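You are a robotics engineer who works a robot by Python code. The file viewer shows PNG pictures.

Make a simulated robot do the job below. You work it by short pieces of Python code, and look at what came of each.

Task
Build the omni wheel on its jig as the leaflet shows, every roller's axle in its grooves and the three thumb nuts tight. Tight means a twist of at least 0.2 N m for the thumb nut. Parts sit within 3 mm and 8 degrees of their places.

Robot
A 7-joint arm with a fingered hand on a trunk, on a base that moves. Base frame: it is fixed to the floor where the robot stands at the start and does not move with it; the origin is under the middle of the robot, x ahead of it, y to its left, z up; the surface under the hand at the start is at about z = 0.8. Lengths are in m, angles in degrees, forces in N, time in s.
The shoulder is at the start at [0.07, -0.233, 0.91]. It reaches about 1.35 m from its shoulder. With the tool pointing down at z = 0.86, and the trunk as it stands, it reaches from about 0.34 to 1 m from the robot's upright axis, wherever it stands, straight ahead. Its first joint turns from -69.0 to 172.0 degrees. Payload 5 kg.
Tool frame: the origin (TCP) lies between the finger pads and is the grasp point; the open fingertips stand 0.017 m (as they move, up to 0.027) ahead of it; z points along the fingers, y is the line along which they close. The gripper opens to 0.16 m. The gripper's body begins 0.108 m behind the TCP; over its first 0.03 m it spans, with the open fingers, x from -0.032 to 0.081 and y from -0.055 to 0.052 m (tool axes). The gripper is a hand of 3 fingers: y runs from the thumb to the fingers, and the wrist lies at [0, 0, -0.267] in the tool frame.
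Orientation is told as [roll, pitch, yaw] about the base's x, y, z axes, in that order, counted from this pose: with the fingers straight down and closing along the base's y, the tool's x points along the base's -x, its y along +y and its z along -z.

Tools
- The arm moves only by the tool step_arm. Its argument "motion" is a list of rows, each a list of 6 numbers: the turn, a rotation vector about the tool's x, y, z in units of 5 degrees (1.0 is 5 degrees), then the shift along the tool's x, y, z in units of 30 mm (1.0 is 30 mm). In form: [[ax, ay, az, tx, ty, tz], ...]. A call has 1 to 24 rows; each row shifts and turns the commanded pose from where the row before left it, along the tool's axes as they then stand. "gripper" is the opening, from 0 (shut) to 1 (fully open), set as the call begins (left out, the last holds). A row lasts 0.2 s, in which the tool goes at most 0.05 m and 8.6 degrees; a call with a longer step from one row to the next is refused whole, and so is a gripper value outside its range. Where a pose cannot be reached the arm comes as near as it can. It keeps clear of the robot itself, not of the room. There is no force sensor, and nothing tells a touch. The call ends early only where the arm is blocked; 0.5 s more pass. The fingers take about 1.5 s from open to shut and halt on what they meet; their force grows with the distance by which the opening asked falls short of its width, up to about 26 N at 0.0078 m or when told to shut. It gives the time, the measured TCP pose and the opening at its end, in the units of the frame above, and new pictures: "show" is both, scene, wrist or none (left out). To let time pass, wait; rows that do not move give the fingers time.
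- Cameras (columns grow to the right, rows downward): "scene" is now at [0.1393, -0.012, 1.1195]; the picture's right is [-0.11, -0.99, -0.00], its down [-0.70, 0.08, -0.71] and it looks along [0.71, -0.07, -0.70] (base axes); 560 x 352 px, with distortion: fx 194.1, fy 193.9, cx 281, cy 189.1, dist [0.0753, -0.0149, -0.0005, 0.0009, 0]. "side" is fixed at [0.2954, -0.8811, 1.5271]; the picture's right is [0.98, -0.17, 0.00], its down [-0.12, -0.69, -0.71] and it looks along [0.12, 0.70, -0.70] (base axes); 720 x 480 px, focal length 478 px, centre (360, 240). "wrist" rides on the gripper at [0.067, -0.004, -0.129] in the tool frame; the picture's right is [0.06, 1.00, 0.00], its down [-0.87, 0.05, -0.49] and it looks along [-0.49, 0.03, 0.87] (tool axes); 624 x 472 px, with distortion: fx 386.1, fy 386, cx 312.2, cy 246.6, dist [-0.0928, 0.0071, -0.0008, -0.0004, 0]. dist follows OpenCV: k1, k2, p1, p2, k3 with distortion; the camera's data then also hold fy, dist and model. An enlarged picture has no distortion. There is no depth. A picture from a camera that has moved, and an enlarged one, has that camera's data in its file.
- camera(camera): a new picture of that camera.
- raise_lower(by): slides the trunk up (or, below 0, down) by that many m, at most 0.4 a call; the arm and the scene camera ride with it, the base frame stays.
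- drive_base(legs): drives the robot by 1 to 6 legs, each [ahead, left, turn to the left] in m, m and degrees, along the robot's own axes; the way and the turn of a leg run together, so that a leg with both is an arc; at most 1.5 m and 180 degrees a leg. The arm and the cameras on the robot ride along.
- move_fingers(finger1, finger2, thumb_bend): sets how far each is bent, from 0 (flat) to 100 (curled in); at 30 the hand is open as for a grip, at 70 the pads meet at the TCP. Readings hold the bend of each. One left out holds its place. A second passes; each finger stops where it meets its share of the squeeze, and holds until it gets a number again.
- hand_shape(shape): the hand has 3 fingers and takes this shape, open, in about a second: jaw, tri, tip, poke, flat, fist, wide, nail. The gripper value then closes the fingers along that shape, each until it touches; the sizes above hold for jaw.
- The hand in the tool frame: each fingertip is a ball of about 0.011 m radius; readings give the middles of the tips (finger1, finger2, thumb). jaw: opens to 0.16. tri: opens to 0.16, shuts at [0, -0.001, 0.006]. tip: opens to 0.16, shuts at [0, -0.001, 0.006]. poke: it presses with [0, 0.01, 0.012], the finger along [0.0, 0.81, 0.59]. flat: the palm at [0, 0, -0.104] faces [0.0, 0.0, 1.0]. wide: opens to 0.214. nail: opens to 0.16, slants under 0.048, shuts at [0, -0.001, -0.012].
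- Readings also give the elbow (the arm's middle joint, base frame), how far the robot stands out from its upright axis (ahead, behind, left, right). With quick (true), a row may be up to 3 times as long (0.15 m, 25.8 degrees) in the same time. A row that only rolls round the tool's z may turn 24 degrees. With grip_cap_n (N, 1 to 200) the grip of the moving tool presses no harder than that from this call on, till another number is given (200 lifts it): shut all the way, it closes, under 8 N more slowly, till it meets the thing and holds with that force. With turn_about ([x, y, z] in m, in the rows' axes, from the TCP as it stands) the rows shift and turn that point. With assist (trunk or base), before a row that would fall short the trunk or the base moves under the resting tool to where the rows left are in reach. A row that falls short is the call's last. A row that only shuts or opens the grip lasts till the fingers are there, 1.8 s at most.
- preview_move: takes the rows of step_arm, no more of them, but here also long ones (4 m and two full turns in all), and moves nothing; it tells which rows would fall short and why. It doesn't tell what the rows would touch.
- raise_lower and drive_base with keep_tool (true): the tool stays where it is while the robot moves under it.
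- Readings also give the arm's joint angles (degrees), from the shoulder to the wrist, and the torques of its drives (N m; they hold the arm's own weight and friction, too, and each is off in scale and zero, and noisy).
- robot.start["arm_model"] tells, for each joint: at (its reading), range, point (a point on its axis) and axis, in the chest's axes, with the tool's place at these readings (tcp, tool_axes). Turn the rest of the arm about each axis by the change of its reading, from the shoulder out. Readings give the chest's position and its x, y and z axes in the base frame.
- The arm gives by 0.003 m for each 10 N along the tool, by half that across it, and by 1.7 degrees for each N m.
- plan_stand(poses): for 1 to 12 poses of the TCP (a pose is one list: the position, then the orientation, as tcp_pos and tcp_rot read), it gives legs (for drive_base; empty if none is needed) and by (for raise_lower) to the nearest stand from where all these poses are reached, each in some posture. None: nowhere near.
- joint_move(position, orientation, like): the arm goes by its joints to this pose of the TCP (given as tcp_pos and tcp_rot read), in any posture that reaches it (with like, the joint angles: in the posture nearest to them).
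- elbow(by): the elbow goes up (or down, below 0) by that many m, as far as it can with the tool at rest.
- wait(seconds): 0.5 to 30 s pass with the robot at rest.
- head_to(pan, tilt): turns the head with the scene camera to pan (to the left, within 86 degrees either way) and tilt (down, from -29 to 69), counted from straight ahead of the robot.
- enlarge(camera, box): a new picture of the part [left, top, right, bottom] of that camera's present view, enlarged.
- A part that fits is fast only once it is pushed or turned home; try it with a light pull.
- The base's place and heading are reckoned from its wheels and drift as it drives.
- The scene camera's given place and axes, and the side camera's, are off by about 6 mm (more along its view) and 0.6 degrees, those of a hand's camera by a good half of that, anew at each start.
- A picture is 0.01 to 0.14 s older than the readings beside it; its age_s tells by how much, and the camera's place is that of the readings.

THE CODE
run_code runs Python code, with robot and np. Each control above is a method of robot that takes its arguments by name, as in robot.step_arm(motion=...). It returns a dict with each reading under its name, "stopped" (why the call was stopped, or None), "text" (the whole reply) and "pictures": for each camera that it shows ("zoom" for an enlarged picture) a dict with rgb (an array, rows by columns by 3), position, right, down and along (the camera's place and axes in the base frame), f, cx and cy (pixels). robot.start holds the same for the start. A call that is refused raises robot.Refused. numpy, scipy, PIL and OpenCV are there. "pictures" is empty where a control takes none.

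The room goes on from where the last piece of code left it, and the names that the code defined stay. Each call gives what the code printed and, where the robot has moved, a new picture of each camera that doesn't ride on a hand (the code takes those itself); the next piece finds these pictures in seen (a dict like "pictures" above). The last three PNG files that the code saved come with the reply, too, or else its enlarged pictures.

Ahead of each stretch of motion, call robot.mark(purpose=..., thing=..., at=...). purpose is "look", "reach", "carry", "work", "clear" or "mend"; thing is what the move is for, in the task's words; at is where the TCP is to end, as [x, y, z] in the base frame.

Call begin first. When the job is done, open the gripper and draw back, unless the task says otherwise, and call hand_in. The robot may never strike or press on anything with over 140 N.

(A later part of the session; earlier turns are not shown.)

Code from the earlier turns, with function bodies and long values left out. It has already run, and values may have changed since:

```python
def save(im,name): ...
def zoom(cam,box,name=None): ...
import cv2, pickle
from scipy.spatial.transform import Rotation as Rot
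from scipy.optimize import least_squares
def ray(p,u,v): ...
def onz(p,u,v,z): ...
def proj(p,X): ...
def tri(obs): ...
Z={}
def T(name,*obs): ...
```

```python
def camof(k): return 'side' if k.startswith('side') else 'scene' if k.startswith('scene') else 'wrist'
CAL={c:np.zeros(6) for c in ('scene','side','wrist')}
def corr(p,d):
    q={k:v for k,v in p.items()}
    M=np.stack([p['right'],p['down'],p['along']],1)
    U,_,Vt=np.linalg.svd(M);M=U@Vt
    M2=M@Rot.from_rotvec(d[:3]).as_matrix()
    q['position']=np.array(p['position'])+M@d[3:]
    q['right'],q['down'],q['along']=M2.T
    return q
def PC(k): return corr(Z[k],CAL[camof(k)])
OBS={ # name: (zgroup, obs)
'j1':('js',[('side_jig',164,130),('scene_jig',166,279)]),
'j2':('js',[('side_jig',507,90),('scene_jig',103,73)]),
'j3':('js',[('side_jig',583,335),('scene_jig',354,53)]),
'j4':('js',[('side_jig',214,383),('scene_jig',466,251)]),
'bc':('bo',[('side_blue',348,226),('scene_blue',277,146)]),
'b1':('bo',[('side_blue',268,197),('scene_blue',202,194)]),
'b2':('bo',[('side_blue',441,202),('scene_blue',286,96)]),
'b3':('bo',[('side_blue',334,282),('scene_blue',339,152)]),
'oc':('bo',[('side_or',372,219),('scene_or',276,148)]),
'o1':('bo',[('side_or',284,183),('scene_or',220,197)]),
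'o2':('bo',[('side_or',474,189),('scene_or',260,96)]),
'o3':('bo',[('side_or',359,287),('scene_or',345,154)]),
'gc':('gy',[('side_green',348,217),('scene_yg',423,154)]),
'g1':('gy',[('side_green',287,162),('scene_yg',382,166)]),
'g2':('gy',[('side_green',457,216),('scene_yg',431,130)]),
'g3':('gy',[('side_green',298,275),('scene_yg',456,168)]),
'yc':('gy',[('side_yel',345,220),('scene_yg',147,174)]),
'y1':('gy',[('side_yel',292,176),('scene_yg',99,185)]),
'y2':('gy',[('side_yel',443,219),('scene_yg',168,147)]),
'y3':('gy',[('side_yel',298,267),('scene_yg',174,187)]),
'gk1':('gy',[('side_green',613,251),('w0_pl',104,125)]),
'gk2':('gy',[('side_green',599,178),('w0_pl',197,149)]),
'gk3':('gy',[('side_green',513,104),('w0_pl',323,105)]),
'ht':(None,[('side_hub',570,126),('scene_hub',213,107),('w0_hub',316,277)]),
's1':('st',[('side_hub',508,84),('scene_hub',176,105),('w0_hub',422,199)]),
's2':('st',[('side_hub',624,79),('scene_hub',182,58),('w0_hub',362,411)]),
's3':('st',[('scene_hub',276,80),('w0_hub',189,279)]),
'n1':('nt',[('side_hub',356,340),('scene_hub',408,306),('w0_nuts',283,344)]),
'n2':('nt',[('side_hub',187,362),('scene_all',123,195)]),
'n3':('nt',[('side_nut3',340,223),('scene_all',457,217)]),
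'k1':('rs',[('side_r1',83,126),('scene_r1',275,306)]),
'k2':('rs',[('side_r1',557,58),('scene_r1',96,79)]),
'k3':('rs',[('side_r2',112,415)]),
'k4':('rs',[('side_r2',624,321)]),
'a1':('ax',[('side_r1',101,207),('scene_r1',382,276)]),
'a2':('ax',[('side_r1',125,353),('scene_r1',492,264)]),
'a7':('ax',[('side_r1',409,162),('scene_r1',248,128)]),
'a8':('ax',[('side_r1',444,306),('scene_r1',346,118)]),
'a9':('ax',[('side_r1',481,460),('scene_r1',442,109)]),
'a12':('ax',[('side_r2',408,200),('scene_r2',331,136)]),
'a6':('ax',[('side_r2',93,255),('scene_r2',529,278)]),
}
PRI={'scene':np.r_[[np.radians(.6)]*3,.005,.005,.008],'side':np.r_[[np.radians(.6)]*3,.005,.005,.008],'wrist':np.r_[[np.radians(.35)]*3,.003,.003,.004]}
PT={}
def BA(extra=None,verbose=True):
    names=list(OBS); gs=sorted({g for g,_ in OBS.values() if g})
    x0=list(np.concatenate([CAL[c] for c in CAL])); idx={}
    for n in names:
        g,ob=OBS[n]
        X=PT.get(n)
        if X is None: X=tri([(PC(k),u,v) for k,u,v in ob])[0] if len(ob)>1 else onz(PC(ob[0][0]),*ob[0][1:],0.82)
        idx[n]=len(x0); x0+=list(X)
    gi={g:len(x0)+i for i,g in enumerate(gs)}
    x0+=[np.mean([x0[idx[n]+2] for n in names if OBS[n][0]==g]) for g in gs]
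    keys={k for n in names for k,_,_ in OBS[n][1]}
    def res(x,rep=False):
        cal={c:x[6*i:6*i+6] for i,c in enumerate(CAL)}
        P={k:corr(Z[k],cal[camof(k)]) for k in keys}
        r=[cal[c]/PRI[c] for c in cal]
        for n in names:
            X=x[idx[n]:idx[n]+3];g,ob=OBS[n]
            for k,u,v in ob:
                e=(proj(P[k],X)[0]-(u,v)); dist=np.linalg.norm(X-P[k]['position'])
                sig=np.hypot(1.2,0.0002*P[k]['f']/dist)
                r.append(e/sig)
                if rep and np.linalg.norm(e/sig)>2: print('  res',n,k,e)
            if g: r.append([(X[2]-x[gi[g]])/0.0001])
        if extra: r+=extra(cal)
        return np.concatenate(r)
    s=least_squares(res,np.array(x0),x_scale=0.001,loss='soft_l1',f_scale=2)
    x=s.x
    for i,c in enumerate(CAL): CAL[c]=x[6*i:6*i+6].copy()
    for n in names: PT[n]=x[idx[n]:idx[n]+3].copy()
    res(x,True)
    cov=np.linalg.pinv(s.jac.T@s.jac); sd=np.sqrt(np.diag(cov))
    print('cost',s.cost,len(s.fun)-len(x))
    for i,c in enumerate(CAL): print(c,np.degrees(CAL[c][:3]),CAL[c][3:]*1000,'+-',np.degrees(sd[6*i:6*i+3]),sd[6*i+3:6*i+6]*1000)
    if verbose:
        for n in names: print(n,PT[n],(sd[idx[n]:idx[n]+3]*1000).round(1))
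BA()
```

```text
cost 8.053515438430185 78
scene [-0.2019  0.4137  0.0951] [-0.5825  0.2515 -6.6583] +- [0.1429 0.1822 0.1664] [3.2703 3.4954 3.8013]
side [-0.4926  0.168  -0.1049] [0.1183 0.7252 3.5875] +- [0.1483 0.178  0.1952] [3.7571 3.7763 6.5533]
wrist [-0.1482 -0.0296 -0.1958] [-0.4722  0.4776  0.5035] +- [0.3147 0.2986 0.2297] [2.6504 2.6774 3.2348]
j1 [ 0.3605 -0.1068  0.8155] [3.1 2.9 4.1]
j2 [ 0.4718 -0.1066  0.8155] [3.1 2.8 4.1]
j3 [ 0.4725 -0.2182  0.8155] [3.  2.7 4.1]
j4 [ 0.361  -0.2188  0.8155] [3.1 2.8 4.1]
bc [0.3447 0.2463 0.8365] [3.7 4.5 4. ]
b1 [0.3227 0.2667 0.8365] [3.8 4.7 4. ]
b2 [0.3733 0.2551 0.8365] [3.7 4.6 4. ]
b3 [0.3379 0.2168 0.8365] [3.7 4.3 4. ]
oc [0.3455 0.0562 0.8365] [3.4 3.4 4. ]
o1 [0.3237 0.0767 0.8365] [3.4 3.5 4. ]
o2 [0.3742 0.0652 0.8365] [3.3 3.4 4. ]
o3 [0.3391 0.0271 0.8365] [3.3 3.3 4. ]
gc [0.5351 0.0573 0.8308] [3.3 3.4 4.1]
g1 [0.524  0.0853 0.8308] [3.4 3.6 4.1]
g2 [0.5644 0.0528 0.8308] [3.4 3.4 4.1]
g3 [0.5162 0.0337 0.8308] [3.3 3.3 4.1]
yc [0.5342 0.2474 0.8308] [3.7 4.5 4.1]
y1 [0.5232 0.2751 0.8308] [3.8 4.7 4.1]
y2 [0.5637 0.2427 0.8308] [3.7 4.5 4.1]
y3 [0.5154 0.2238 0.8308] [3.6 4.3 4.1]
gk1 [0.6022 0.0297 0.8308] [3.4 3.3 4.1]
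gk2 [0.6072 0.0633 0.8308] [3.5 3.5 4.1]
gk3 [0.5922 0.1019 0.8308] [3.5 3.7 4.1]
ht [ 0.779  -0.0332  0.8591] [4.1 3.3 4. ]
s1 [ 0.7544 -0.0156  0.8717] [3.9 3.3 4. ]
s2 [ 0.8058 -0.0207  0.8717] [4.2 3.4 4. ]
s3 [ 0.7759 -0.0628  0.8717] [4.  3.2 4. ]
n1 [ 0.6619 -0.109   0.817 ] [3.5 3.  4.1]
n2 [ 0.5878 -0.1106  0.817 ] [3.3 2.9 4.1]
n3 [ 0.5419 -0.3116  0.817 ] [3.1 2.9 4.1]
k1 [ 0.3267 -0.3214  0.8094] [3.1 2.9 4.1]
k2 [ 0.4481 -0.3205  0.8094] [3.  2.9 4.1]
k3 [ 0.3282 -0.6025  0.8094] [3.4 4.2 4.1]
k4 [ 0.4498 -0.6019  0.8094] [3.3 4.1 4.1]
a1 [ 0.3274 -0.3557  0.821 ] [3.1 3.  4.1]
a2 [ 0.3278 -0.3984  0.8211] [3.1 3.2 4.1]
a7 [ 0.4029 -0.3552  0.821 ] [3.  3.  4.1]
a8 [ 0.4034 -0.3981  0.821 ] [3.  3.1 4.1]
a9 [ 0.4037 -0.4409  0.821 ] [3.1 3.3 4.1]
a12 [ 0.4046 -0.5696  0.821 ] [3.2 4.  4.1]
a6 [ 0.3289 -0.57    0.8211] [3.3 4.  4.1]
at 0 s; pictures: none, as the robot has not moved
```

```python
def oz(k,u,v,z): return onz(PC(k),u,v,z)
def TT(*obs): return tri([(PC(k),u,v) for k,u,v in obs])
def hz(k,top,uv):
    # z of the point right under 'top' that projects nearest uv
    p=PC(k); zs=np.linspace(top[2]-0.08,top[2]+0.08,3201); X=np.c_[np.full_like(zs,top[0]),np.full_like(zs,top[1]),zs]
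    d=np.linalg.norm(proj(p,X)-uv,axis=1); return zs[d.argmin()].round(4),d.min().round(1)
print('rail corners')
for a,b in [((79,131),(312,282)),((109,129),(300,270)),((250,109),(247,192)),((282,106),(238,181)),((381,90),(194,131)),((549,67),(139,62))]:
    print(TT(('side_r1',*a),('scene_r1',*b)))
zr=0.8235
for uv in [(79,131),(109,129),(250,109),(282,106),(85,196),(117,192),(93,219),(125,216),(381,90),(412,88),(549,67),(581,64)]: print(uv,oz('side_r1',*uv,zr))
print('roller')
for uv in [(100,207),(125,205),(262,184),(287,181),(193,148),(195,241)]: print(uv,oz('side_r1',*uv,0.821))
p=PC('side_r1'); d=np.linalg.norm(PT['a1']-p['position']); print('mm/px',d/p['f']*1000)
print('orange')
c=PT['oc']
for uv in [(121,174),(224,177),(210,251),(101,249),(133,251),(112,250),(136,175),(157,176),(141,159),(160,160),(534,187),(638,190),(523,262),(629,266),(262,372),(420,378),(326,320),(378,322),(324,219),(420,218),(271,183),(297,183)]:
    X=oz('side_or',*uv,c[2])-c; print(uv,X[:2],np.hypot(*X[:2]).round(4),np.degrees(np.arctan2(X[1],X[0])).round(1))
print('thick',hz('side_or',oz('side_or',121,174,c[2]),(127,217)),hz('side_or',oz('side_or',638,190,c[2]),(640,233)),'groove',hz('side_or',oz('side_or',136,175,c[2]),(138,193)),hz('side_or',oz('side_or',604,189,c[2]),(605,206)))
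c=PT['gc']
print('green thick',hz('side_green',oz('side_green',87,183,c[2]),(87,210)),hz('side_green',oz('side_green',599,178,c[2]),(598,205)))
```

```text
rail corners
(array([ 0.3265, -0.3304,  0.8202]), [0.0017, 0.0017])
(array([ 0.3333, -0.3306,  0.8192]), [0.001, 0.001])
(array([ 0.3683, -0.3323,  0.8217]), [0.0011, 0.0011])
(array([ 0.3754, -0.3329,  0.8212]), [0.0002, 0.0002])
(array([ 0.4013, -0.3317,  0.8214]), [0.0012, 0.0012])
(array([ 0.4434, -0.3323,  0.8218]), [0.0007, 0.0007])
(79, 131) [ 0.3248 -0.3339  0.8235]
(109, 129) [ 0.3321 -0.3345  0.8235]
(250, 109) [ 0.3671 -0.3343  0.8235]
(282, 106) [ 0.375  -0.3348  0.8235]
(85, 196) [ 0.3239 -0.3537  0.8235]
(117, 192) [ 0.3316 -0.3538  0.8235]
(93, 219) [ 0.325  -0.3607  0.8235]
(125, 216) [ 0.3326 -0.3612  0.8235]
(381, 90) [ 0.3999 -0.334   0.8235]
(412, 88) [ 0.4076 -0.3347  0.8235]
(549, 67) [ 0.4424 -0.3341  0.8235]
(581, 64) [ 0.4505 -0.3345  0.8235]
roller
(100, 207) [ 0.3272 -0.3557  0.821 ]
(125, 205) [ 0.3332 -0.3561  0.821 ]
(262, 184) [ 0.3667 -0.3556  0.821 ]
(287, 181) [ 0.3728 -0.3557  0.821 ]
(193, 148) [ 0.3518 -0.3419  0.821 ]
(195, 241) [ 0.3483 -0.3695  0.821 ]
mm/px 0.2443813366464211
orange
(121, 174) [-0.0651  0.0321] 0.0726 153.7
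(224, 177) [-0.0376  0.026 ] 0.0457 145.3
(210, 251) [-0.0439 -0.0066] 0.0444 -171.5
(101, 249) [-0.0724 -0.0008] 0.0724 -179.4
(133, 251) [-0.0641 -0.0031] 0.0641 -177.2
(112, 250) [-0.0696 -0.0017] 0.0696 -178.6
(136, 175) [-0.0611  0.031 ] 0.0685 153.1
(157, 176) [-0.0555  0.0295] 0.0629 152.0
(141, 159) [-0.0593  0.0381] 0.0705 147.2
(160, 160) [-0.0542  0.0368] 0.0655 145.8
(534, 187) [0.0449 0.0072] 0.0454 9.1
(638, 190) [0.0725 0.001 ] 0.0725 0.8
(523, 262) [ 0.0377 -0.0255] 0.0455 -34.1
(629, 266) [ 0.0652 -0.032 ] 0.0726 -26.2
(262, 372) [-0.0346 -0.0604] 0.0696 -119.8
(420, 378) [ 0.0052 -0.0698] 0.07 -85.7
(326, 320) [-0.0163 -0.0415] 0.0446 -111.4
(378, 322) [-0.003  -0.0447] 0.0448 -93.8
(324, 219) [-0.0126  0.0024] 0.0128 169.1
(420, 218) [ 0.0129 -0.0015] 0.0129 -6.7
(271, 183) [-0.0252  0.0211] 0.0329 140.1
(297, 183) [-0.0183  0.0199] 0.027 132.6
thick (np.float64(0.8221), np.float64(0.2)) (np.float64(0.8221), np.float64(0.7)) groove (np.float64(0.8305), np.float64(0.4)) (np.float64(0.8308), np.float64(0.4))
green thick (np.float64(0.8218), np.float64(0.1)) (np.float64(0.8219), np.float64(1.8))
at 0 s; pictures: none, as the robot has not moved
```

```python
Z['side_key']=zoom('side',[332,212,374,245],'a.png')
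Z['scene_key']=zoom('scene',[320,174,355,200],'b.png')
R0=np.diag([-1.,1,-1])
def RM(rpy): return Rot.from_euler('xyz',rpy,degrees=True).as_matrix()@R0
def RPY(R): return Rot.from_matrix(R@R0.T).as_euler('xyz',degrees=True)
def row(p0,Ra,p1,Rb):
    return list(np.degrees(Rot.from_matrix(Ra.T@Rb).as_rotvec())/5)+list(Ra.T@(np.array(p1)-p0)/0.03)
CP=np.array(robot.start['tcp_pos']);CR=RM(robot.start['tcp_rot'])
r=robot.preview_move(motion=[row(CP,CR,[0.779,-0.033,0.9],RM([0,0,20]))])
print(r)
```

```text
{'stopped': None, 'text': 'every row is in reach\nfingertips at the last pose, as now bent (base frame): [[0.734, 0.046, 0.895], [0.762, 0.057, 0.895], [0.81, -0.119, 0.897]]', 'every row is in reach': '', 'fingertips at the last pose, as now bent (base frame)': [[0.734, 0.046, 0.895], [0.762, 0.057, 0.895], [0.81, -0.119, 0.897]], 'pictures': {}}
at 0 s; pictures: scene, side, a.png, b.png
```

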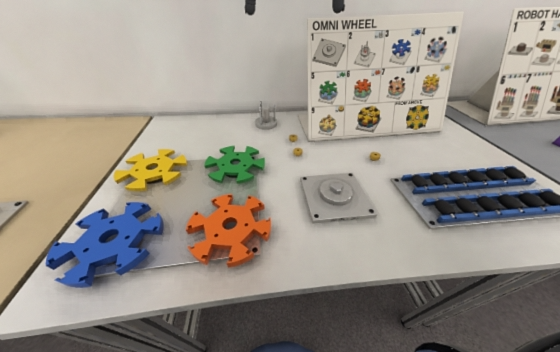

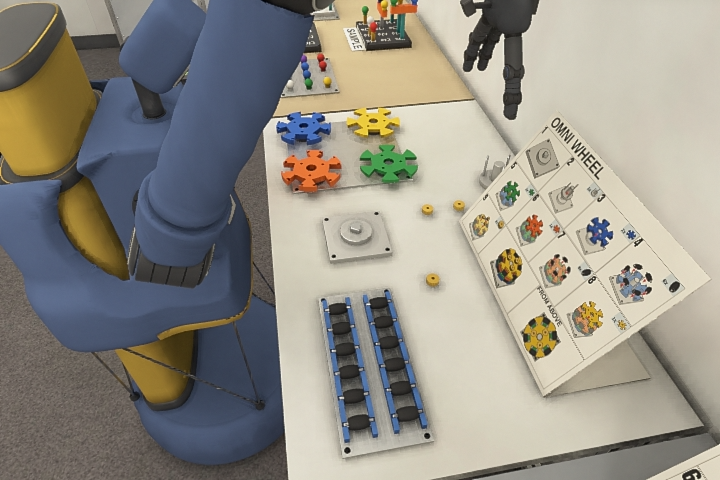

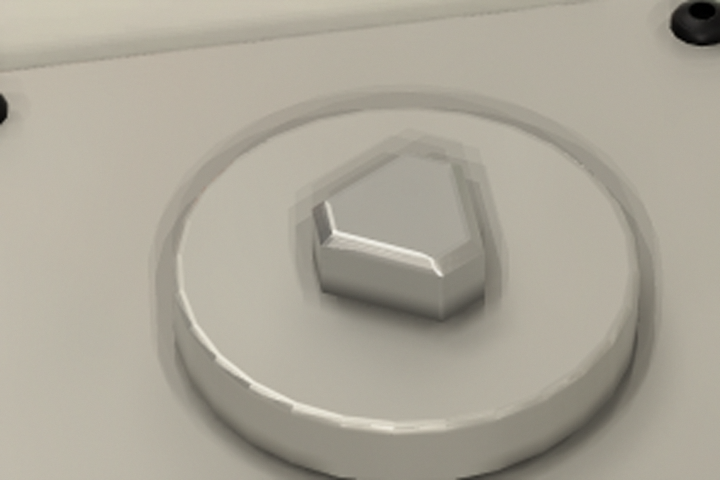

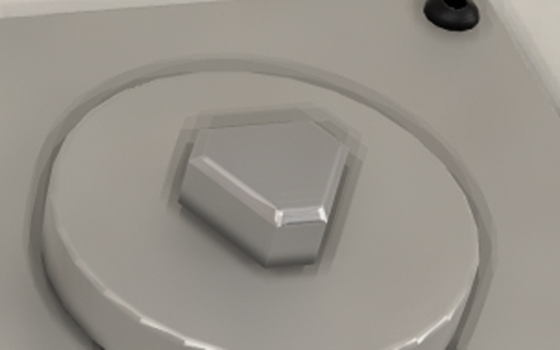

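```python
a=TT(('side_key',322,291),('scene_key',314,264)); print(a)
b=TT(('side_key',320,248),('scene_key',327,224)); print(b)
print(TT(('side_key',312,208),('scene_key',278,226)),TT(('side_key',443,277),('scene_key',347,152)))
print('top',TT(('side_key',335,232),('scene_key',320,208)),TT(('side_key',329,203),('scene_key',280,210)))
JC=np.mean([PT[k] for k in('j1','j2','j3','j4')],0);print('JC',JC)
zb=a[0][2]
for k,l in (('side_key',[(322,291),(443,319),(485,297)]),('scene_key',[(178,205),(267,266),(314,264)])):
    for uv in l:
        X=oz(k,*uv,zb)-JC; print(k,X[:2],np.hypot(*X[:2]).round(4),np.degrees(np.arctan2(X[1],X[0])).round(1))
for uv in [(175,270),(637,268),(405,107),(405,432)]: print(oz('side_key',*uv,zb)-JC)
HC=np.mean([PT[k] for k in('s1','s2','s3')],0);print('HC',HC)
for k in('s1','s2','s3'):
    X=PT[k]-HC;print(np.hypot(*X[:2]),np.degrees(np.arctan2(X[1],X[0])))
print('stud base',hz('scene_hub',PT['s1'],(183,222)),hz('scene_hub',PT['s3'],(277,198)),hz('side_hub',PT['s1'],(486,190)))
zt=0.8145
for uv in [(258,160),(296,147),(138,205),(447,190),(300,50),(262,277),(371,277)]:
    X=oz('w0_hub',*uv,zt if uv[1]<250 else 0.857)-HC; print(uv,X[:2],np.hypot(*X[:2]).round(4),np.degrees(np.arctan2(X[1],X[0])).round(1))
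X=oz('scene_hub',216,238,zt); print(X-HC,hz('scene_hub',X,(217,257)))
# leaflet corners
print(TT(('scene_all',169,156),('side_hub',354,432)))
s=robot.start['pictures']; Z['scene0']=s['scene'];Z['side0']=s['side']
print(TT(('scene0',312,15),('side0',557,115)),TT(('scene0',464,12),('side0',711,283)),TT(('scene0',441,131),('side0',544,396)))
```

```text
(array([ 0.4036, -0.1671,  0.826 ]), [0.0001, 0.0001])
(array([ 0.4035, -0.1672,  0.8349]), [0.0, 0.0])
(array([ 0.4036, -0.1593,  0.8354]), [0.0, 0.0]) (array([ 0.4196, -0.1759,  0.8345]), [0.0003, 0.0003])
top (array([ 0.4057, -0.1663,  0.8367]), [0.0002, 0.0002]) (array([ 0.4059, -0.16  ,  0.8366]), [0.0001, 0.0001])
JC [ 0.4165 -0.1626  0.8155]
side_key [-0.0128 -0.0043] 0.0135 -161.2
side_key [ 0.0034 -0.013 ] 0.0134 -75.2
side_key [ 0.0102 -0.0096] 0.014 -43.2
scene_key [0.0021 0.013 ] 0.0132 80.7
scene_key [-0.0126  0.003 ] 0.013 166.5
scene_key [-0.013  -0.0045] 0.0138 -161.1
[-0.033   0.0036  0.0105]
[ 0.0329 -0.0074  0.0105]
[0.0056 0.0322 0.0105]
[-0.0058 -0.0346  0.0105]
HC [ 0.7787 -0.0331  0.8717]
0.029887902402256746 144.30684887507175
0.02976275259735109 24.461870290576773
0.029895381498899736 -95.40808190185918
stud base (np.float64(0.8152), np.float64(1.1)) (np.float64(0.8145), np.float64(1.5)) (np.float64(0.8142), np.float64(2.1))
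(258, 160) [-0.0101 -0.0099] 0.0141 -135.5
(296, 147) [-0.0139 -0.0011] 0.014 -175.3
(138, 205) [ 0.0033 -0.0379] 0.038 -85.1
(447, 190) [-0.0053  0.0371] 0.0374 98.1
(300, 50) [-0.0377 -0.0033] 0.0378 -175.0
(262, 277) [ 0.0021 -0.0118] 0.012 -79.9
(371, 277) [0.0006 0.0126] 0.0127 87.4
[-0.0405  0.0032 -0.0572] (np.float64(0.8049), np.float64(0.1))
(array([ 0.6478, -0.1542,  0.8068]), [0.0004, 0.0004])
(array([ 0.7928, -0.1662,  1.0678]), [0.0048, 0.0048]) (array([ 0.7998, -0.5749,  1.0629]), [0.0015, 0.0015]) (array([ 0.6517, -0.572 ,  0.8053]), [0.0006, 0.0006])
at 0 s; pictures: none, as the robot has not moved
```

```python
from scipy.spatial.transform import Slerp
LAST=dict(robot.start)
def brief(r):
    print('t',r.get('time_s'),'stop',r['stopped'],'tcp',r['tcp_pos'],r['tcp_rot'],'| cmd',CP.round(4),RPY(CR).round(1),'w',r['grip_width'],'bend',r['bend'])
    print('  tips',r['fingertips'],'q',r['joint angles'],'tq',r['joint torques'],'chest z',r['chest position'][2],'elbow',r['elbow'])
def plan(wps,step=0.04,astep=7.0,blend=0.04,ease=True,p0=None,Ra=None):
    """wps: list of (pos,R). A path with rounded corners, cut in rows with soft start and end."""
    P=[np.array(CP if p0 is None else p0,float)]+[np.array(w[0],float) for w in wps]
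    Rs=[CR if Ra is None else Ra]+[RM(w[1]) if np.ndim(w[1])==1 else w[1] for w in wps]
    n=len(P); sl=Slerp(np.arange(n),Rot.from_matrix(np.array(Rs)))
    L=[np.linalg.norm(P[i+1]-P[i]) for i in range(n-1)]
    ts=np.linspace(0,n-1,200*(n-1)+1)
    def lin(t):
        i=min(int(t),n-2); return P[i]+(P[i+1]-P[i])*(t-i)
    X=np.array([lin(t) for t in ts])
    for i in range(1,n-1):
        if L[i-1]<1e-6 or L[i]<1e-6: continue
        a=min(0.5,blend/L[i-1]);b=min(0.5,blend/L[i]);A=lin(i-a);B=lin(i+b)
        for j,t in enumerate(ts):
            if i-a<t<i+b:
                u=0.5*(t-i+a)/a if t<i else 0.5+0.5*(t-i)/b
                X[j]=(1-u)**2*A+2*u*(1-u)*P[i]+u*u*B
    Q=sl(ts)
    da=np.degrees((Q[:-1].inv()*Q[1:]).magnitude())
    ds=np.maximum(np.linalg.norm(np.diff(X,axis=0),axis=1)/step,da/astep)+1e-9
    s=np.r_[0,np.cumsum(ds)];tot=s[-1]
    if ease and tot>2:
        N=int(np.ceil(tot+1.0)); w=np.ones(N); w[0]=0.6; w[-1]=0.4
    else:
        N=max(1,int(np.ceil(tot-1e-4))); w=np.ones(N)
    sk=np.cumsum(w)/w.sum()*tot
    tk=np.clip(np.interp(sk,s,ts),0,n-1)
    out=[(np.array([np.interp(t,ts,X[:,k]) for k in range(3)]),sl(t).as_matrix()) for t in tk]
    out[-1]=(P[-1],Rs[-1])
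    return out
def rows_of(poses,p0=None,Ra=None):
    p,R=(CP if p0 is None else p0),(CR if Ra is None else Ra);rows=[]
    for q,S in poses:
        rows.append([float(v) for v in row(p,R,q,S)]);p,R=q,S
    return rows
def run(poses,gripper=None,show=None,quiet=False,**kw):
    global CP,CR,LAST
    for i in range(0,len(poses),24):
        ch=poses[i:i+24]; a=dict(motion=rows_of(ch),**kw)
        if gripper is not None and i==0: a['gripper']=float(gripper)
        if show and i+24>=len(poses): a['show']=show
        r=robot.step_arm(**a); LAST=r
        CP,CR=ch[-1][0].copy(),ch[-1][1].copy()
        if r['stopped'] or np.linalg.norm(np.array(r['tcp_pos'])-CP)>0.008:
            print('!!',r['text']); brief(r); raise RuntimeError('move fell short')
    if not quiet: brief(r)
    return r
def go(wps,gripper=None,show=None,step=0.04,astep=7.0,blend=0.04,ease=True,**kw):
    return run(plan(wps,step,astep,blend,ease),gripper,show,**kw)
def prev(wps,**kw):
    ps=plan(wps,**kw); ps=ps if len(ps)<=24 else [ps[i] for i in np.linspace(0,len(ps)-1,24).round().astype(int)]
    r=robot.preview_move(motion=rows_of(ps)); print(len(ps),r['text']); return r
def wrist(name,file=None):
    p=robot.camera(camera='wrist')['pictures']['wrist']; Z[name]=p
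    if file: save(p['rgb'],file)
    return p
wp=[([0.715,-0.035,1.06],[0,0,10]),([0.7787,-0.0331,0.94],[0,0,24.3])]
prev(wp)
prev(wp+[([0.7787,-0.0331,0.82],[0,0,24.3]),([0.7787,-0.0331,0.9],[0,0,24.3]),([0.4165,-0.1626,0.9],[0,0,0]),([0.4165,-0.1626,0.84],[0,0,0])])
robot.mark(purpose='reach',thing='hub',at=[0.7787,-0.0331,0.822])
r=go(wp,gripper=0.092/0.16)
print(r['text'])
wrist('w1','a.png')
```

```text
7 every row is in reach
fingertips at the last pose, as now bent (base frame): [[0.728, 0.043, 0.935], [0.755, 0.055, 0.935], [0.816, -0.117, 0.937]]
21 would fall short: row 21 (row 21: joint 1, 4 at its end (1 is at the shoulder); short by 0.006 m and 0.0 degrees; the last pose is in reach with the trunk moved by -0.05 m; with assist the robot looks for a place from which the rows are in reach)
fingertips at the last pose, as now bent (base frame): [[0.401, -0.073, 0.834], [0.431, -0.073, 0.834], [0.417, -0.255, 0.837]]
t 2.5 stop None tcp [0.7787, -0.0327, 0.9418] [0.0, 0.1, 24.1] | cmd [ 0.7787 -0.0331  0.94  ] [ 0.   0.  24.3] w 0.0914 bend [47.0, 47.0, 47.0]
  tips [[0.0154, 0.0561, 0.0056], [-0.0153, 0.056, 0.0057], [-0.0003, -0.0582, 0.005]] q [143.4, 11.2, -129.6, 88.6, -67.0, 52.2, 45.2] tq [43.25, 4.65, 13.8, -13.41, -0.04, -0.41, 0.04] chest z 0.9095 elbow [0.4223, -0.3147, 1.3398]
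time_s: 2.5
tcp_pos: [0.7787, -0.0327, 0.9418]
tcp_rot: [0.0, 0.1, 24.1]
grip_width: 0.0914
shape: jaw
bend: [47.0, 47.0, 47.0]
fingertips: [[0.0154, 0.0561, 0.0056], [-0.0153, 0.056, 0.0057], [-0.0003, -0.0582, 0.005]]
joint angles: [143.4, 11.2, -129.6, 88.6, -67.0, 52.2, 45.2]
joint torques: [43.25, 4.65, 13.8, -13.41, -0.04, -0.41, 0.04]
elbow: [0.4223, -0.3147, 1.3398]
joints allow a turn about the tool's z of: [130.0, -230.0]
trunk travel left (down, up): [-0.3, 0.64]
robot x, y, heading: [-0.0016, 0.0019, 0.1]
stands out: [0.841, 0.28, 0.28, 0.41]
chest position: [0.0036, -0.0023, 0.9095]
chest axes: [[1.0, 0.0, -0.0042], [0.0, 1.0, 0.0022], [0.0042, -0.0022, 1.0]]
head pan, tilt: [-6.1, 44.5]
at 3 s; pictures: scene, side, a.png
```

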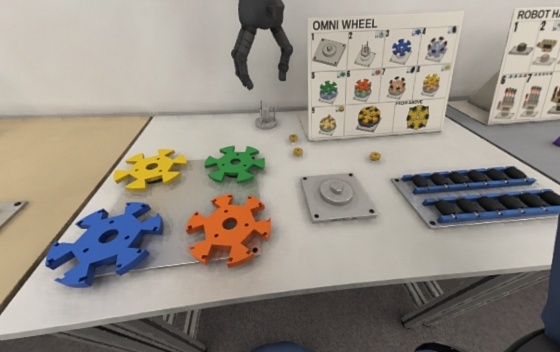

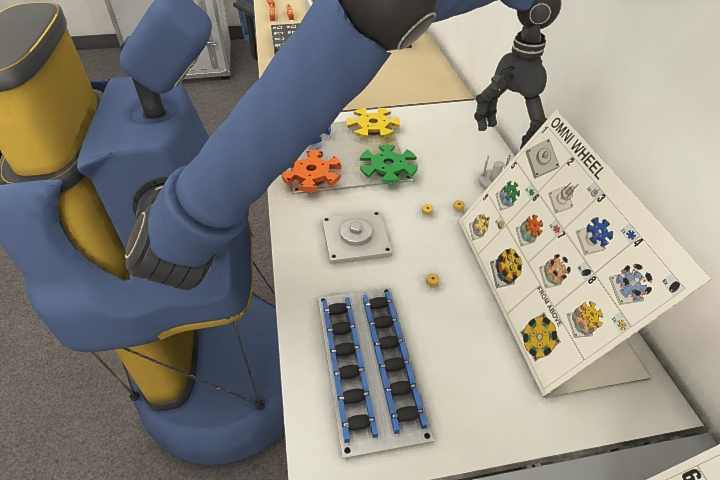

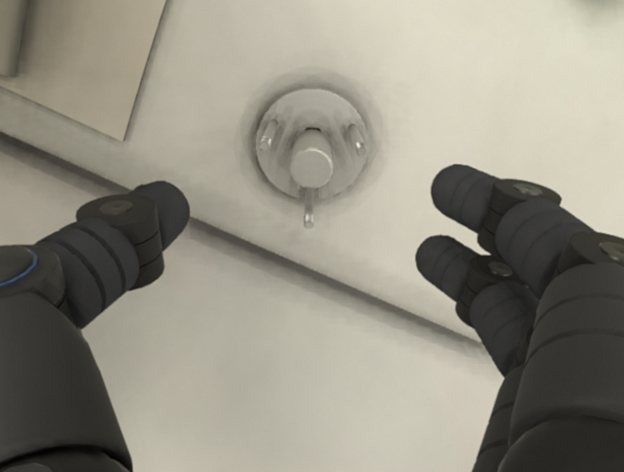

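```python
Z['w1_hub']=zoom('wrist',[230,80,400,240],'a.png')
Z['scene1_hand']=zoom('scene',[215,30,315,135],'b.png')
print(seen['scene']['position'],seen['scene']['along'])
R1=dict(LAST)
for k in ['ht','s1','s2','s3']: print(k,proj(PC('w1_hub'),PT[k]))
def tips(r): return np.array(r['tcp_pos'])+np.array(r['fingertips'])@RM(r['tcp_rot']).T
print(proj(PC('w1'),tips(R1)),proj(PC('scene1_hand'),tips(R1)))
```

```text
[ 0.1401 -0.0116  1.1194] [ 0.7057 -0.0744 -0.7046]
ht [[306.2377 257.6189]]
s1 [[455.5637 206.2115]]
s2 [[298.4274 420.6101]]
s3 [[168.2668 188.9033]]
[[462.9814 199.7535]
 [444.3375 267.1834]
 [165.9672 219.1879]] [[223.0926 179.9579]
 [208.3175 169.5238]
 [334.1797 152.3468]]
at 3 s; pictures: a.png, b.png
```

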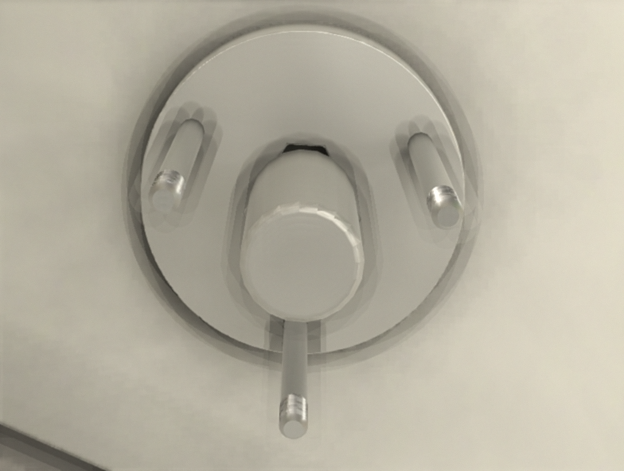

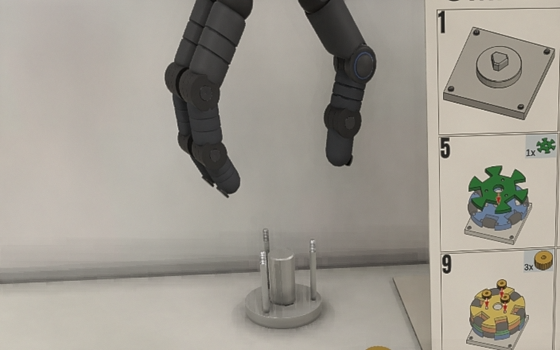

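```python
OBS['ht'][1].append(('w1_hub',301,265));OBS['s1'][1].append(('w1_hub',447,214));OBS['s2'][1].append(('w1_hub',293,428));OBS['s3'][1].append(('w1_hub',164,199))
BA(verbose=False)
def ball_outline(p,c,r=0.011,n=48):
    d=c-p['position'];L=np.linalg.norm(d);d/=L
    a=np.cross(d,p['down']);a/=np.linalg.norm(a);b=np.cross(d,a)
    t=np.linspace(0,2*np.pi,n,endpoint=False)
    rr=r*np.sqrt(1-(r/L)**2);cc=c-d*r*r/L
    return proj(p,cc+rr*(np.cos(t)[:,None]*a+np.sin(t)[:,None]*b))
def draw(k,sets,name,scale=1):
    im=np.ascontiguousarray(Z[k]['rgb']).copy()
    if scale!=1: im=cv2.resize(im,None,fx=scale,fy=scale,interpolation=cv2.INTER_CUBIC)
    cols=[(255,0,0),(0,255,0),(0,255,255),(255,0,255),(255,255,0),(255,255,255)]
    for i,uv in enumerate(sets):
        for u,v in uv:
            if abs(u)<5000 and abs(v)<5000: cv2.circle(im,(int(round((u+.5)*scale*16-8)),int(round((v+.5)*scale*16-8))),14,cols[i%6],-1,cv2.LINE_AA,4)
    save(im,name)
Z['w1_fi']=zoom('wrist',[400,150,540,310]);Z['w1_th']=zoom('wrist',[100,165,220,265])
for k,f in (('w1_fi','a.png'),('w1_th','b.png'),('scene1_hand','c.png')):
    draw(k,[ball_outline(PC(k),c) for c in tips(R1)],f)
```

```text
cost 9.156428534821728 86
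scene [-0.2055  0.4085  0.0981] [-2.6541  0.9849 -6.756 ] +- [0.1407 0.1657 0.1522] [2.5507 3.1702 3.0346]
side [-0.4844  0.1751 -0.1061] [0.9412 1.3722 0.8014] +- [0.1456 0.1582 0.184 ] [3.6334 3.6102 5.6008]
wrist [-0.3826 -0.0352 -0.149 ] [0.985  0.9872 0.8346] +- [0.2273 0.2172 0.218 ] [2.2587 2.1749 2.9596]
at 3 s; pictures: a.png, b.png, c.png
```

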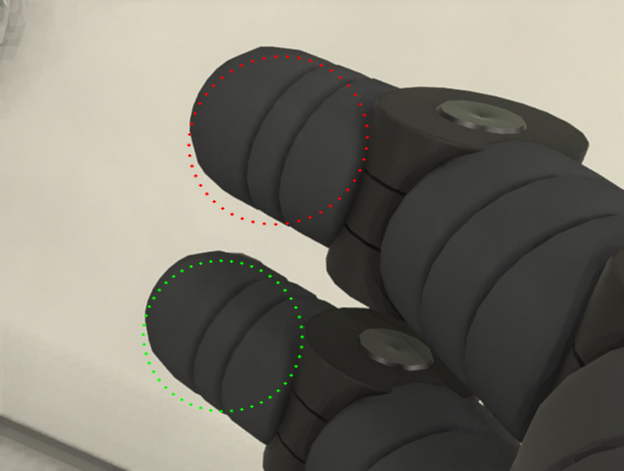

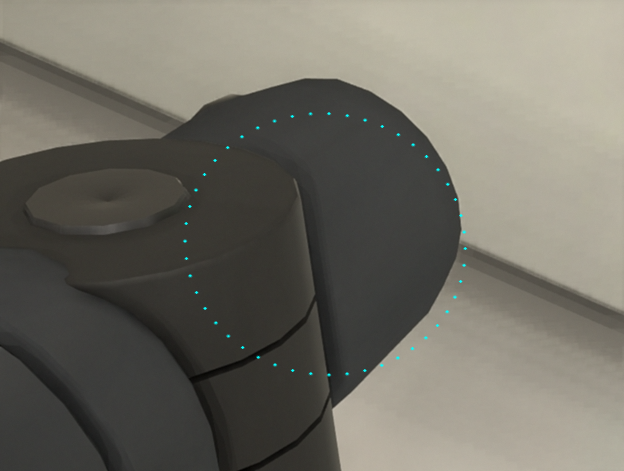

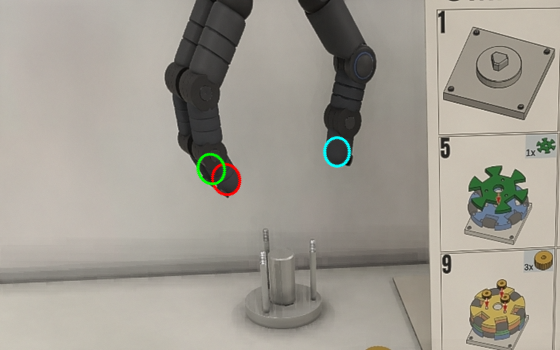

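```python
from scipy.ndimage import map_coordinates, gaussian_filter
def radial_edge(k,c,r0,r1,angs,sign=1,chan=None,sm=1.0):
    im=Z[k]['rgb'].astype(float); g=im.mean(2) if chan is None else im@np.array(chan,float)
    g=gaussian_filter(g,sm); out=[]
    rs=np.arange(r0,r1,0.25)
    for a in np.radians(angs):
        u=c[0]+rs*np.cos(a);v=c[1]+rs*np.sin(a)
        pr=np.gradient(map_coordinates(g,[v,u],order=1,mode='nearest'))*sign
        i=pr.argmax()
        w=pr[max(0,i-6):i+7].clip(0)**2; r=(rs[max(0,i-6):i+7]*w).sum()/(w.sum()+1e-9)
        out.append((c[0]+r*np.cos(a),c[1]+r*np.sin(a)))
    return np.array(out)
def cone(k,uv):
    D=np.array([ray(Z[k],u,v)[1] for u,v in uv])
    w=np.linalg.lstsq(D,np.ones(len(D)),rcond=None)[0]; n=np.linalg.norm(w)
    d=w/n; ang=np.arccos(1/n)
    return proj(Z[k],Z[k]['position']+d)[0],ang,np.std(np.arccos(D@d))*Z[k]['f']
tp=tips(R1)
BALL=[]
for k,i,c,r,angs in (('w1_fi',0,(274,130),(65,105),np.arange(125,281,8)),('w1_fi',1,(220,325),(58,92),np.arange(130,281,8)),('w1_th',2,(320,225),(115,165),np.arange(-100,35,8))):
    e=radial_edge(k,c,*r,angs); uv,ang,sd=cone(k,e)
    L=np.linalg.norm(tp[i]-PC(k)['position'])
    print(k,i,uv,'r',np.sin(ang)*L,sd,'pred',proj(PC(k),tp[i]))
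    BALL.append((k,tp[i],uv))
```

```text
w1_fi 0 [270.044  124.8498] r 0.010220802827549216 0.5736506673345518 pred [[275.2381 140.7291]]
w1_fi 1 [216.6078 319.896 ] r 0.010201523716992204 0.5532514027902805 pred [[220.6468 335.2982]]
w1_th 2 [311.9963 219.797 ] r 0.011789671271485528 1.1093053217707316 pred [[328.4845 244.4633]]
at 3 s; pictures: none, as the robot has not moved
```

```python
def extra(cal):
    r=[]
    for k,X,uv in BALL:
        p=corr(Z[k],cal[camof(k)]); L=np.linalg.norm(X-p['position'])
        r.append((proj(p,X)[0]-uv)*L/p['f']/0.0005)
    return r
BA(extra)
print(extra(CAL))
AM=robot.start['arm_model']
AX=np.array(AM['axis']);AX/=np.linalg.norm(AX,axis=1)[:,None];AP=np.array(AM['point']);Q0=np.array(AM['at']);QR=np.array(AM['range'])
def FK(q):
    R=np.eye(3);t=np.zeros(3);pts=[]
    for i in range(7):
        pts.append(R@AP[i]+t)
        Ri=Rot.from_rotvec(AX[i]*np.radians(q[i]-Q0[i])).as_matrix()
        t=R@(AP[i]-Ri@AP[i])+t;R=R@Ri
    return R@np.array(AM['tcp'])+t,R@np.array(AM['tool_axes']).T,np.array(pts)
p,R,pts=FK(R1['joint angles']);print(np.array(R1['chest axes']).T@p+R1['chest position'],RPY(R),pts)
```

```text
cost 10.18526093937906 92
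scene [-0.204   0.3749  0.0846] [-4.1838  0.5255 -7.25  ] +- [0.1397 0.1464 0.1338] [2.1076 2.6479 2.0669]
side [-0.4567  0.1679 -0.1371] [1.5646 0.6825 0.4275] +- [0.1412 0.1436 0.1642] [3.2797 3.3023 4.6904]
wrist [-0.2086  0.1774 -0.144 ] [1.3144 3.4975 1.6455] +- [0.1104 0.0812 0.1612] [0.3672 0.402  0.7163]
j1 [ 0.362  -0.1036  0.8134] [1.8 1.4 2.2]
j2 [ 0.4741 -0.1033  0.8134] [1.3 1.1 2.2]
j3 [ 0.4749 -0.2158  0.8134] [1.4 1.3 2.2]
j4 [ 0.3626 -0.2164  0.8134] [1.9 1.6 2.2]
bc [0.3459 0.2522 0.8345] [2.  2.3 2.2]
b1 [0.3238 0.2728 0.8345] [2.1 2.5 2.2]
b2 [0.3748 0.2611 0.8345] [1.9 2.3 2.2]
b3 [0.3392 0.2225 0.8345] [2.  2.2 2.2]
oc [0.3468 0.0606 0.8345] [1.8 1.6 2.2]
o1 [0.3249 0.0812 0.8345] [1.9 1.7 2.2]
o2 [0.3758 0.0697 0.8345] [1.7 1.5 2.2]
o3 [0.3404 0.0313 0.8345] [1.9 1.6 2.2]
gc [0.5377 0.0618 0.8289] [1.  1.2 2.2]
g1 [0.5266 0.09   0.8289] [1.  1.3 2.2]
g2 [0.5673 0.0572 0.8289] [0.8 1.2 2.2]
g3 [0.5187 0.038  0.8289] [1.  1.2 2.2]
yc [0.5368 0.2533 0.8289] [1.2 2.  2.2]
y1 [0.5258 0.2812 0.8289] [1.3 2.2 2.2]
y2 [0.5665 0.2486 0.8289] [1.1 2.  2.2]
y3 [0.5179 0.2295 0.8289] [1.2 1.9 2.2]
gk1 [0.6054 0.034  0.8289] [0.6 1.  2.2]
gk2 [0.6104 0.0679 0.8289] [0.6 1.1 2.2]
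gk3 [0.5952 0.1068 0.8289] [0.7 1.3 2.2]
ht [ 0.7834 -0.0292  0.8575] [0.7 0.5 2.2]
s1 [ 0.7586 -0.0117  0.8701] [0.6 0.6 2.1]
s2 [ 0.8104 -0.0166  0.8701] [0.9 0.5 2.1]
s3 [ 0.7803 -0.059   0.8701] [0.7 0.4 2.1]
n1 [ 0.6656 -0.1056  0.815 ] [0.6 0.6 2.2]
n2 [ 0.5909 -0.1073  0.815 ] [0.9 0.9 2.2]
n3 [ 0.5447 -0.3098  0.8149] [1.3 1.5 2.2]
k1 [ 0.328  -0.3198  0.8073] [2.2 2.  2.3]
k2 [ 0.4503 -0.3188  0.8073] [1.7 1.7 2.3]
k3 [ 0.3297 -0.6028  0.8073] [2.7 3.1 2.3]
k4 [ 0.4521 -0.6021  0.8073] [2.3 2.9 2.3]
a1 [ 0.3288 -0.3543  0.819 ] [2.2 2.1 2.3]
a2 [ 0.3292 -0.3973  0.819 ] [2.3 2.2 2.3]
a7 [ 0.4048 -0.3537  0.819 ] [1.9 1.9 2.2]
a8 [ 0.4053 -0.397   0.819 ] [2.  2.1 2.2]
a9 [ 0.4056 -0.44    0.819 ] [2.  2.3 2.2]
a12 [ 0.4066 -0.5696  0.819 ] [2.3 2.8 2.3]
a6 [ 0.3304 -0.57    0.819 ] [2.6 2.9 2.3]
[array([ 0.0884, -0.1054]), array([-0.2268,  0.5329]), array([ 0.2474, -0.1217])]
[ 0.775  -0.0311  0.9458] [-0.5704 -0.2397 24.1162] [[ 0.0668 -0.143   0.0011]
 [ 0.0668 -0.2309  0.0014]
 [ 0.1648 -0.2633  0.1345]
 [ 0.4164 -0.3104  0.4353]
 [ 0.699  -0.0001  0.3633]
 [ 0.7691 -0.0267  0.3064]
 [ 0.7695 -0.0272  0.2514]]
at 3 s; pictures: none, as the robot has not moved
```

```python
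def Rtilt(yaw,t):
    # hand leaning toward the thumb's side by t degrees
    return RM([t,0,yaw])
print(Rtilt(0,25))
JC=np.mean([PT[k] for k in('j1','j2','j3','j4')],0);print(JC)
def test(seq,off):
    rows=[];p,R=CP,CR
    for q,S in seq:
        q=np.array(q)+off;rows.append([float(v) for v in row(p,R,q,S)]);p,R=q,S
    try: t=robot.preview_move(motion=rows)['text'].split('\n')[0]
    except Exception as e: t='REF '+str(e)
    return t[:230]
def slotpose(phi,z,t=28):
    u=np.array([np.cos(np.radians(phi)),np.sin(np.radians(phi)),0]); y=phi+90
    return np.r_[JC[:2],z]+u*0.068,Rtilt(y,t)
for off in ([0.12,0,0],[0.2,0,0]):
    off=np.array(off);print('off',off)
    for phi in range(-180,180,30):
        y=phi+90; y=y if y<=215 else y-360
        mid=([0.45,-0.16,0.95],RM([0,0,(y+24)/2]))
        print(phi,y,test([mid,slotpose(phi,0.93),slotpose(phi,0.85)],off))
    for nm,p,R in (('blue',[0.346,0.252,0.83],RM([0,0,0])),('or',[0.347,0.06,0.83],RM([0,0,0])),('r6',[0.351,-0.57,0.82],Rtilt(0,22)),('r1',[0.351,-0.354,0.82],Rtilt(180,22)),('r4',[0.351,-0.48,0.82],Rtilt(180,22)),('nut',[0.666,-0.105,0.82],RM([0,0,0]))):
        print(nm,test([([0.45,-0.16,0.95],RM([0,0,90 if nm in('r1','r4') else 0])),(np.array(p)+[0,0,0.1],R),(p,R)],off))
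```

```text
[[-1.      0.      0.    ]
 [ 0.      0.9063  0.4226]
 [ 0.      0.4226 -0.9063]]
[ 0.4184 -0.1598  0.8134]
off [0.12 0.   0.  ]
-180 -90 would fall short: row 2, 3 (row 2: joint 7 at its end (1 is at the shoulder); short by 0.027 m and 17.0 degrees; the last pose is in reach with the trunk moved by -0.15 m; with assist the robot looks for a place from which the row
-150 -60 would fall short: row 2, 3 (row 2: joint 1, 4 at its end (1 is at the shoulder); short by 0.007 m and 3.0 degrees; the last pose is in reach with the trunk moved by -0.1 m; with assist the robot looks for a place from which the ro
-120 -30 every row is in reach
-90 0 every row is in reach
-60 30 every row is in reach
-30 60 every row is in reach
0 90 every row is in reach
30 120 every row is in reach
60 150 every row is in reach
90 180 every row is in reach
120 210 every row is in reach
150 -120 would fall short: row 2, 3 (row 2: joint 7 at its end (1 is at the shoulder); short by 0.052 m and 41.0 degrees; the last pose is in reach with the trunk moved by -0.05 m; with assist the robot looks for a place from which the row
blue every row is in reach
or every row is in reach
r6 would fall short: row 2, 3 (row 2: joint 1, 5 at its end (1 is at the shoulder); short by 0.189 m and 9.0 degrees; another posture of the arm reaches the last pose; with assist the robot looks for a place from which the rows are i
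r1 every row is in reach
r4 would fall short: row 2, 3 (row 2: joint 1, 3, 5 at its end (1 is at the shoulder); short by 0.1 m and 27.0 degrees; another posture of the arm reaches the last pose; with assist the robot looks for a place from which the rows are
nut every row is in reach
off [0.2 0.  0. ]
-180 -90 would fall short: row 2, 3 (row 2: joint 7 at its end (1 is at the shoulder); short by 0.017 m and 10.0 degrees; the last pose is in reach with the trunk moved by -0.05 m; with assist the robot looks for a place from which the row
-150 -60 every row is in reach
-120 -30 every row is in reach
-90 0 every row is in reach
-60 30 every row is in reach
-30 60 every row is in reach
0 90 would fall short: row 2 (row 2: joint 3, 5 at its end (1 is at the shoulder); short by 0.004 m and 4.0 degrees; another posture of the arm reaches the last pose; with assist the robot looks for a place from which the rows are in r
30 120 would fall short: row 2 (row 2: joint 3, 5 at its end (1 is at the shoulder); short by 0.005 m and 7.0 degrees; another posture of the arm reaches the last pose; with assist the robot looks for a place from which the rows are in r
60 150 every row is in reach
90 180 every row is in reach
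120 210 every row is in reach
150 -120 would fall short: row 2, 3 (row 2: joint 5, 7 at its end (1 is at the shoulder); short by 0.044 m and 35.0 degrees; another posture of the arm reaches the last pose; with assist the robot looks for a place from which the rows are 
blue every row is in reach
or every row is in reach
r6 would fall short: row 2, 3 (row 2: joint 1, 3, 5 at its end (1 is at the shoulder); short by 0.121 m and 6.0 degrees; another posture of the arm reaches the last pose; with assist the robot looks for a place from which the rows ar
r1 every row is in reach
r4 would fall short: row 2, 3 (row 2: joint 3, 5 at its end (1 is at the shoulder); short by 0.09 m and 25.0 degrees; another posture of the arm reaches the last pose; with assist the robot looks for a place from which the rows are i
nut every row is in reach
at 3 s; pictures: scene, side
```

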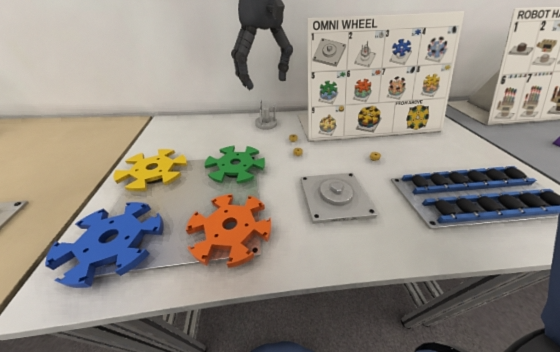

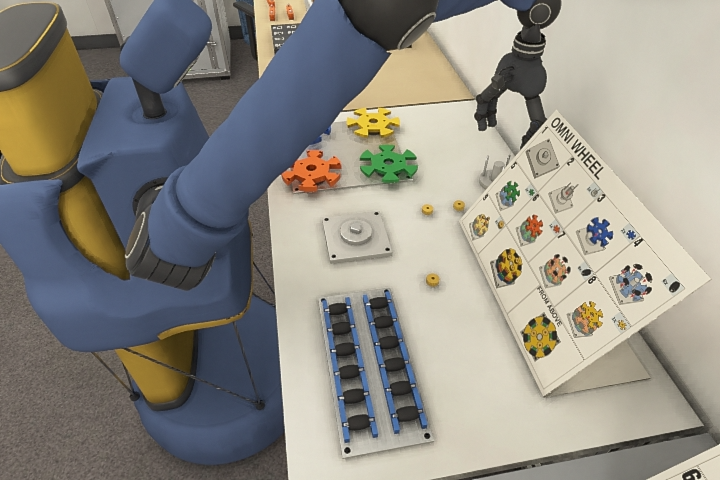

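```python
import time
def skew(a): return np.array([[0,-a[2],a[1]],[a[2],0,-a[0]],[-a[1],a[0],0]])
KS=[skew(a) for a in AX];KS2=[k@k for k in KS];TA=np.array(AM['tool_axes']).T;TP=np.array(AM['tcp'])
def FKJ(q):
    R=np.eye(3);t=np.zeros(3);pts=np.zeros((7,3));ax=np.zeros((7,3))
    for i in range(7):
        pts[i]=R@AP[i]+t;ax[i]=R@AX[i];a=np.radians(q[i]-Q0[i])
        Ri=np.eye(3)+np.sin(a)*KS[i]+(1-np.cos(a))*KS2[i]
        t=R@(AP[i]-Ri@AP[i])+t;R=R@Ri
    p=R@TP+t
    return p,R@TA,np.vstack([np.cross(ax,p-pts).T,ax.T]),pts
def IK(p,R,q,it=60,free7=True):
    q=np.array(q,float)
    for n in range(it):
        pc,Rc,J,pts=FKJ(q)
        e=np.r_[p-pc,cv2.Rodrigues(R@Rc.T)[0].ravel()]
        Jp=J.T@np.linalg.inv(J@J.T+1e-4*np.eye(6))
        m=np.minimum(q-QR[:,0],QR[:,1]-q); sg=np.where(q-QR[:,0]<QR[:,1]-q,1,-1)
        w=np.exp(-(m-m[:6].min())/8.)*sg; w[6]=0
        dq=np.degrees(Jp@e); dq*=min(1,20/(np.abs(dq).max()+1e-9))
        if n<it-5: dq+=(np.eye(7)-Jp@J)@w*6
        q+=dq
    m=np.minimum(q-QR[:,0],QR[:,1]-q)
    return q,(m[:6].min() if np.abs(e).max()<2e-3 else -99),pts
POSES=[slotpose(ph,0.87) for ph in range(0,360,45)]+[(np.array(p),R) for p,R in (([0.346,0.252,0.83],RM([0,0,0])),([0.537,0.253,0.83],RM([0,0,0])),([0.351,-0.57,0.82],Rtilt(0,22)),([0.351,-0.354,0.82],Rtilt(180,22)),([0.427,-0.5,0.82],Rtilt(180,22)),([0.666,-0.105,0.82],RM([0,0,0])))]
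t0=time.time();out=[]
for dx in (-0.08,-0.18):
  for dy in (0,-0.15,-0.3):
    for dz in (-0.1,0.05,0.2,0.35):
        ch=np.array([0.003+dx,-0.002+dy,0.91+dz]); 
        q,m,_=IK(np.r_[JC[:2],0.87]-ch,RM([0,0,0]),R1['joint angles'])
        ms=[IK(p-ch,R,q,40)[1] for p,R in POSES]
        print(dx,dy,dz,q.round(0),round(m),np.round(ms).astype(int))
print(time.time()-t0)
```

```text
-0.08 0 -0.1 [ 159.   37. -119.  126.  -72.   52.   84.] 11 [  3   5   6   6  -3   1  15  14  23  18 -32  -1  -7  17]
-0.08 0 0.05 [ 147.   39. -119.  136.  -65.   36.   94.] 8 [ 14  14  15  -3 -15 -10   8  19  19  18 -28  -4  -4  20]
-0.08 0 0.2 [ 132.   37. -123.  141.  -62.   17.   98.] 3 [ 18  16  12  -6 -20 -14   5  21  14  17  -9  -6  -1  22]
-0.08 0 0.35 [ 113.   36. -125.  138.  -63.   -2.   96.] 6 [ 19  16  16  -2 -15  -9   8  24  12  16  14   0   3  23]
-0.08 -0.15 -0.1 [ 153.   24. -110.  121.  -65.   52.   99.] 17 [ 15   9   7   8   4   2  14  27   8   2 -13   7   2  21]
-0.08 -0.15 0.05 [ 142.   23. -112.  131.  -58.   36.  109.] 13 [23 19 16 10 -7 -9  6 23  5  4 -9 -1  5 24]
-0.08 -0.15 0.2 [ 129.   20. -116.  135.  -56.   18.  112.] 9 [ 24  21  13   7 -10 -13   3  21   1   3   2  -3   4  25]
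-0.08 -0.15 0.35 [ 112.   17. -121.  133.  -58.    1.  110.] 11 [24 20 10  6 -6 -8  6 24  0  2 12  3  9 24]
-0.08 -0.3 -0.1 [ 150.   10. -105.  111.  -60.   53.  108.] 20 [ 23   4  -6   8  14   9  18  34  -9 -16   7  12   9  18]
-0.08 -0.3 0.05 [ 140.    8. -107.  120.  -55.   38.  116.] 24 [ 28   7   3   9   7  -1  10  28 -11 -16  -1   8   8  20]
-0.08 -0.3 0.2 [ 127.    4. -112.  124.  -54.   21.  119.] 20 [ 28   8   1   2   4  -4   7  26 -14 -16  -2   6   7  20]
-0.08 -0.3 0.35 [ 112.    1. -116.  122.  -57.    6.  117.] 22 [ 26   8  -1  -2   3   0  10  29 -15 -18   3  11  11  20]
-0.18 0 -0.1 [ 156.   30. -127.  115.  -70.   50.   75.] 14 [-15  -7  10   8   6  11  18  11  21  13 -15   2  -5  13]
-0.18 0 0.05 [ 144.   34. -125.  124.  -65.   35.   84.] 19 [  7   7  15   8  -5   2  20  18  19  16 -13   6  -1  18]
-0.18 0 0.2 [ 129.   35. -124.  128.  -63.   19.   87.] 16 [13 11 15  5 -8 -1 17 21 17 16 -3  7  2 21]
-0.18 0 0.35 [ 112.   35. -124.  126.  -63.    3.   86.] 18 [16 13 14  8 -4  2 20 24 15 15 15  9  6 22]
-0.18 -0.15 -0.1 [ 151.   19. -119.  110.  -64.   52.   88.] 19 [-1 -9 10 10 12 11 26 24  6 -4 -3 10  3 15]
-0.18 -0.15 0.05 [ 140.   20. -119.  119.  -59.   37.   97.] 25 [14 10 13 19  2  2 18 28  5 -1  2 11  6 20]
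-0.18 -0.15 0.2 [ 127.   20. -120.  123.  -58.   21.  100.] 21 [19 14 13 16 -1 -1 15 29  3  0 10  9  8 22]
-0.18 -0.15 0.35 [ 112.   18. -122.  121.  -59.    6.   98.] 23 [20 15 11 12  3  3 18 29  2  0 22 13 10 23]
-0.18 -0.3 -0.1 [ 149.    6. -115.  101.  -60.   54.   97.] 21 [  8  -4  -9  10  16  17  29  33 -12 -20  12  13  10  10]
-0.18 -0.3 0.05 [ 138.    6. -114.  109.  -56.   39.  105.] 28 [ 19  -1  -6   9  15   9  21  34 -12 -21  11  18  13  15]
-0.18 -0.3 0.2 [ 125.    5. -116.  113.  -55.   24.  107.] 28 [ 22   3   0   5  12   6  19  34 -14 -22  10  17  13  17]
-0.18 -0.3 0.35 [ 111.    3. -118.  111.  -57.   11.  105.] 26 [ 22   4  -1   2  12   9  22  33 -15 -24  14  17  13  17]
10.482396364212036
at 3 s; pictures: none, as the robot has not moved
```

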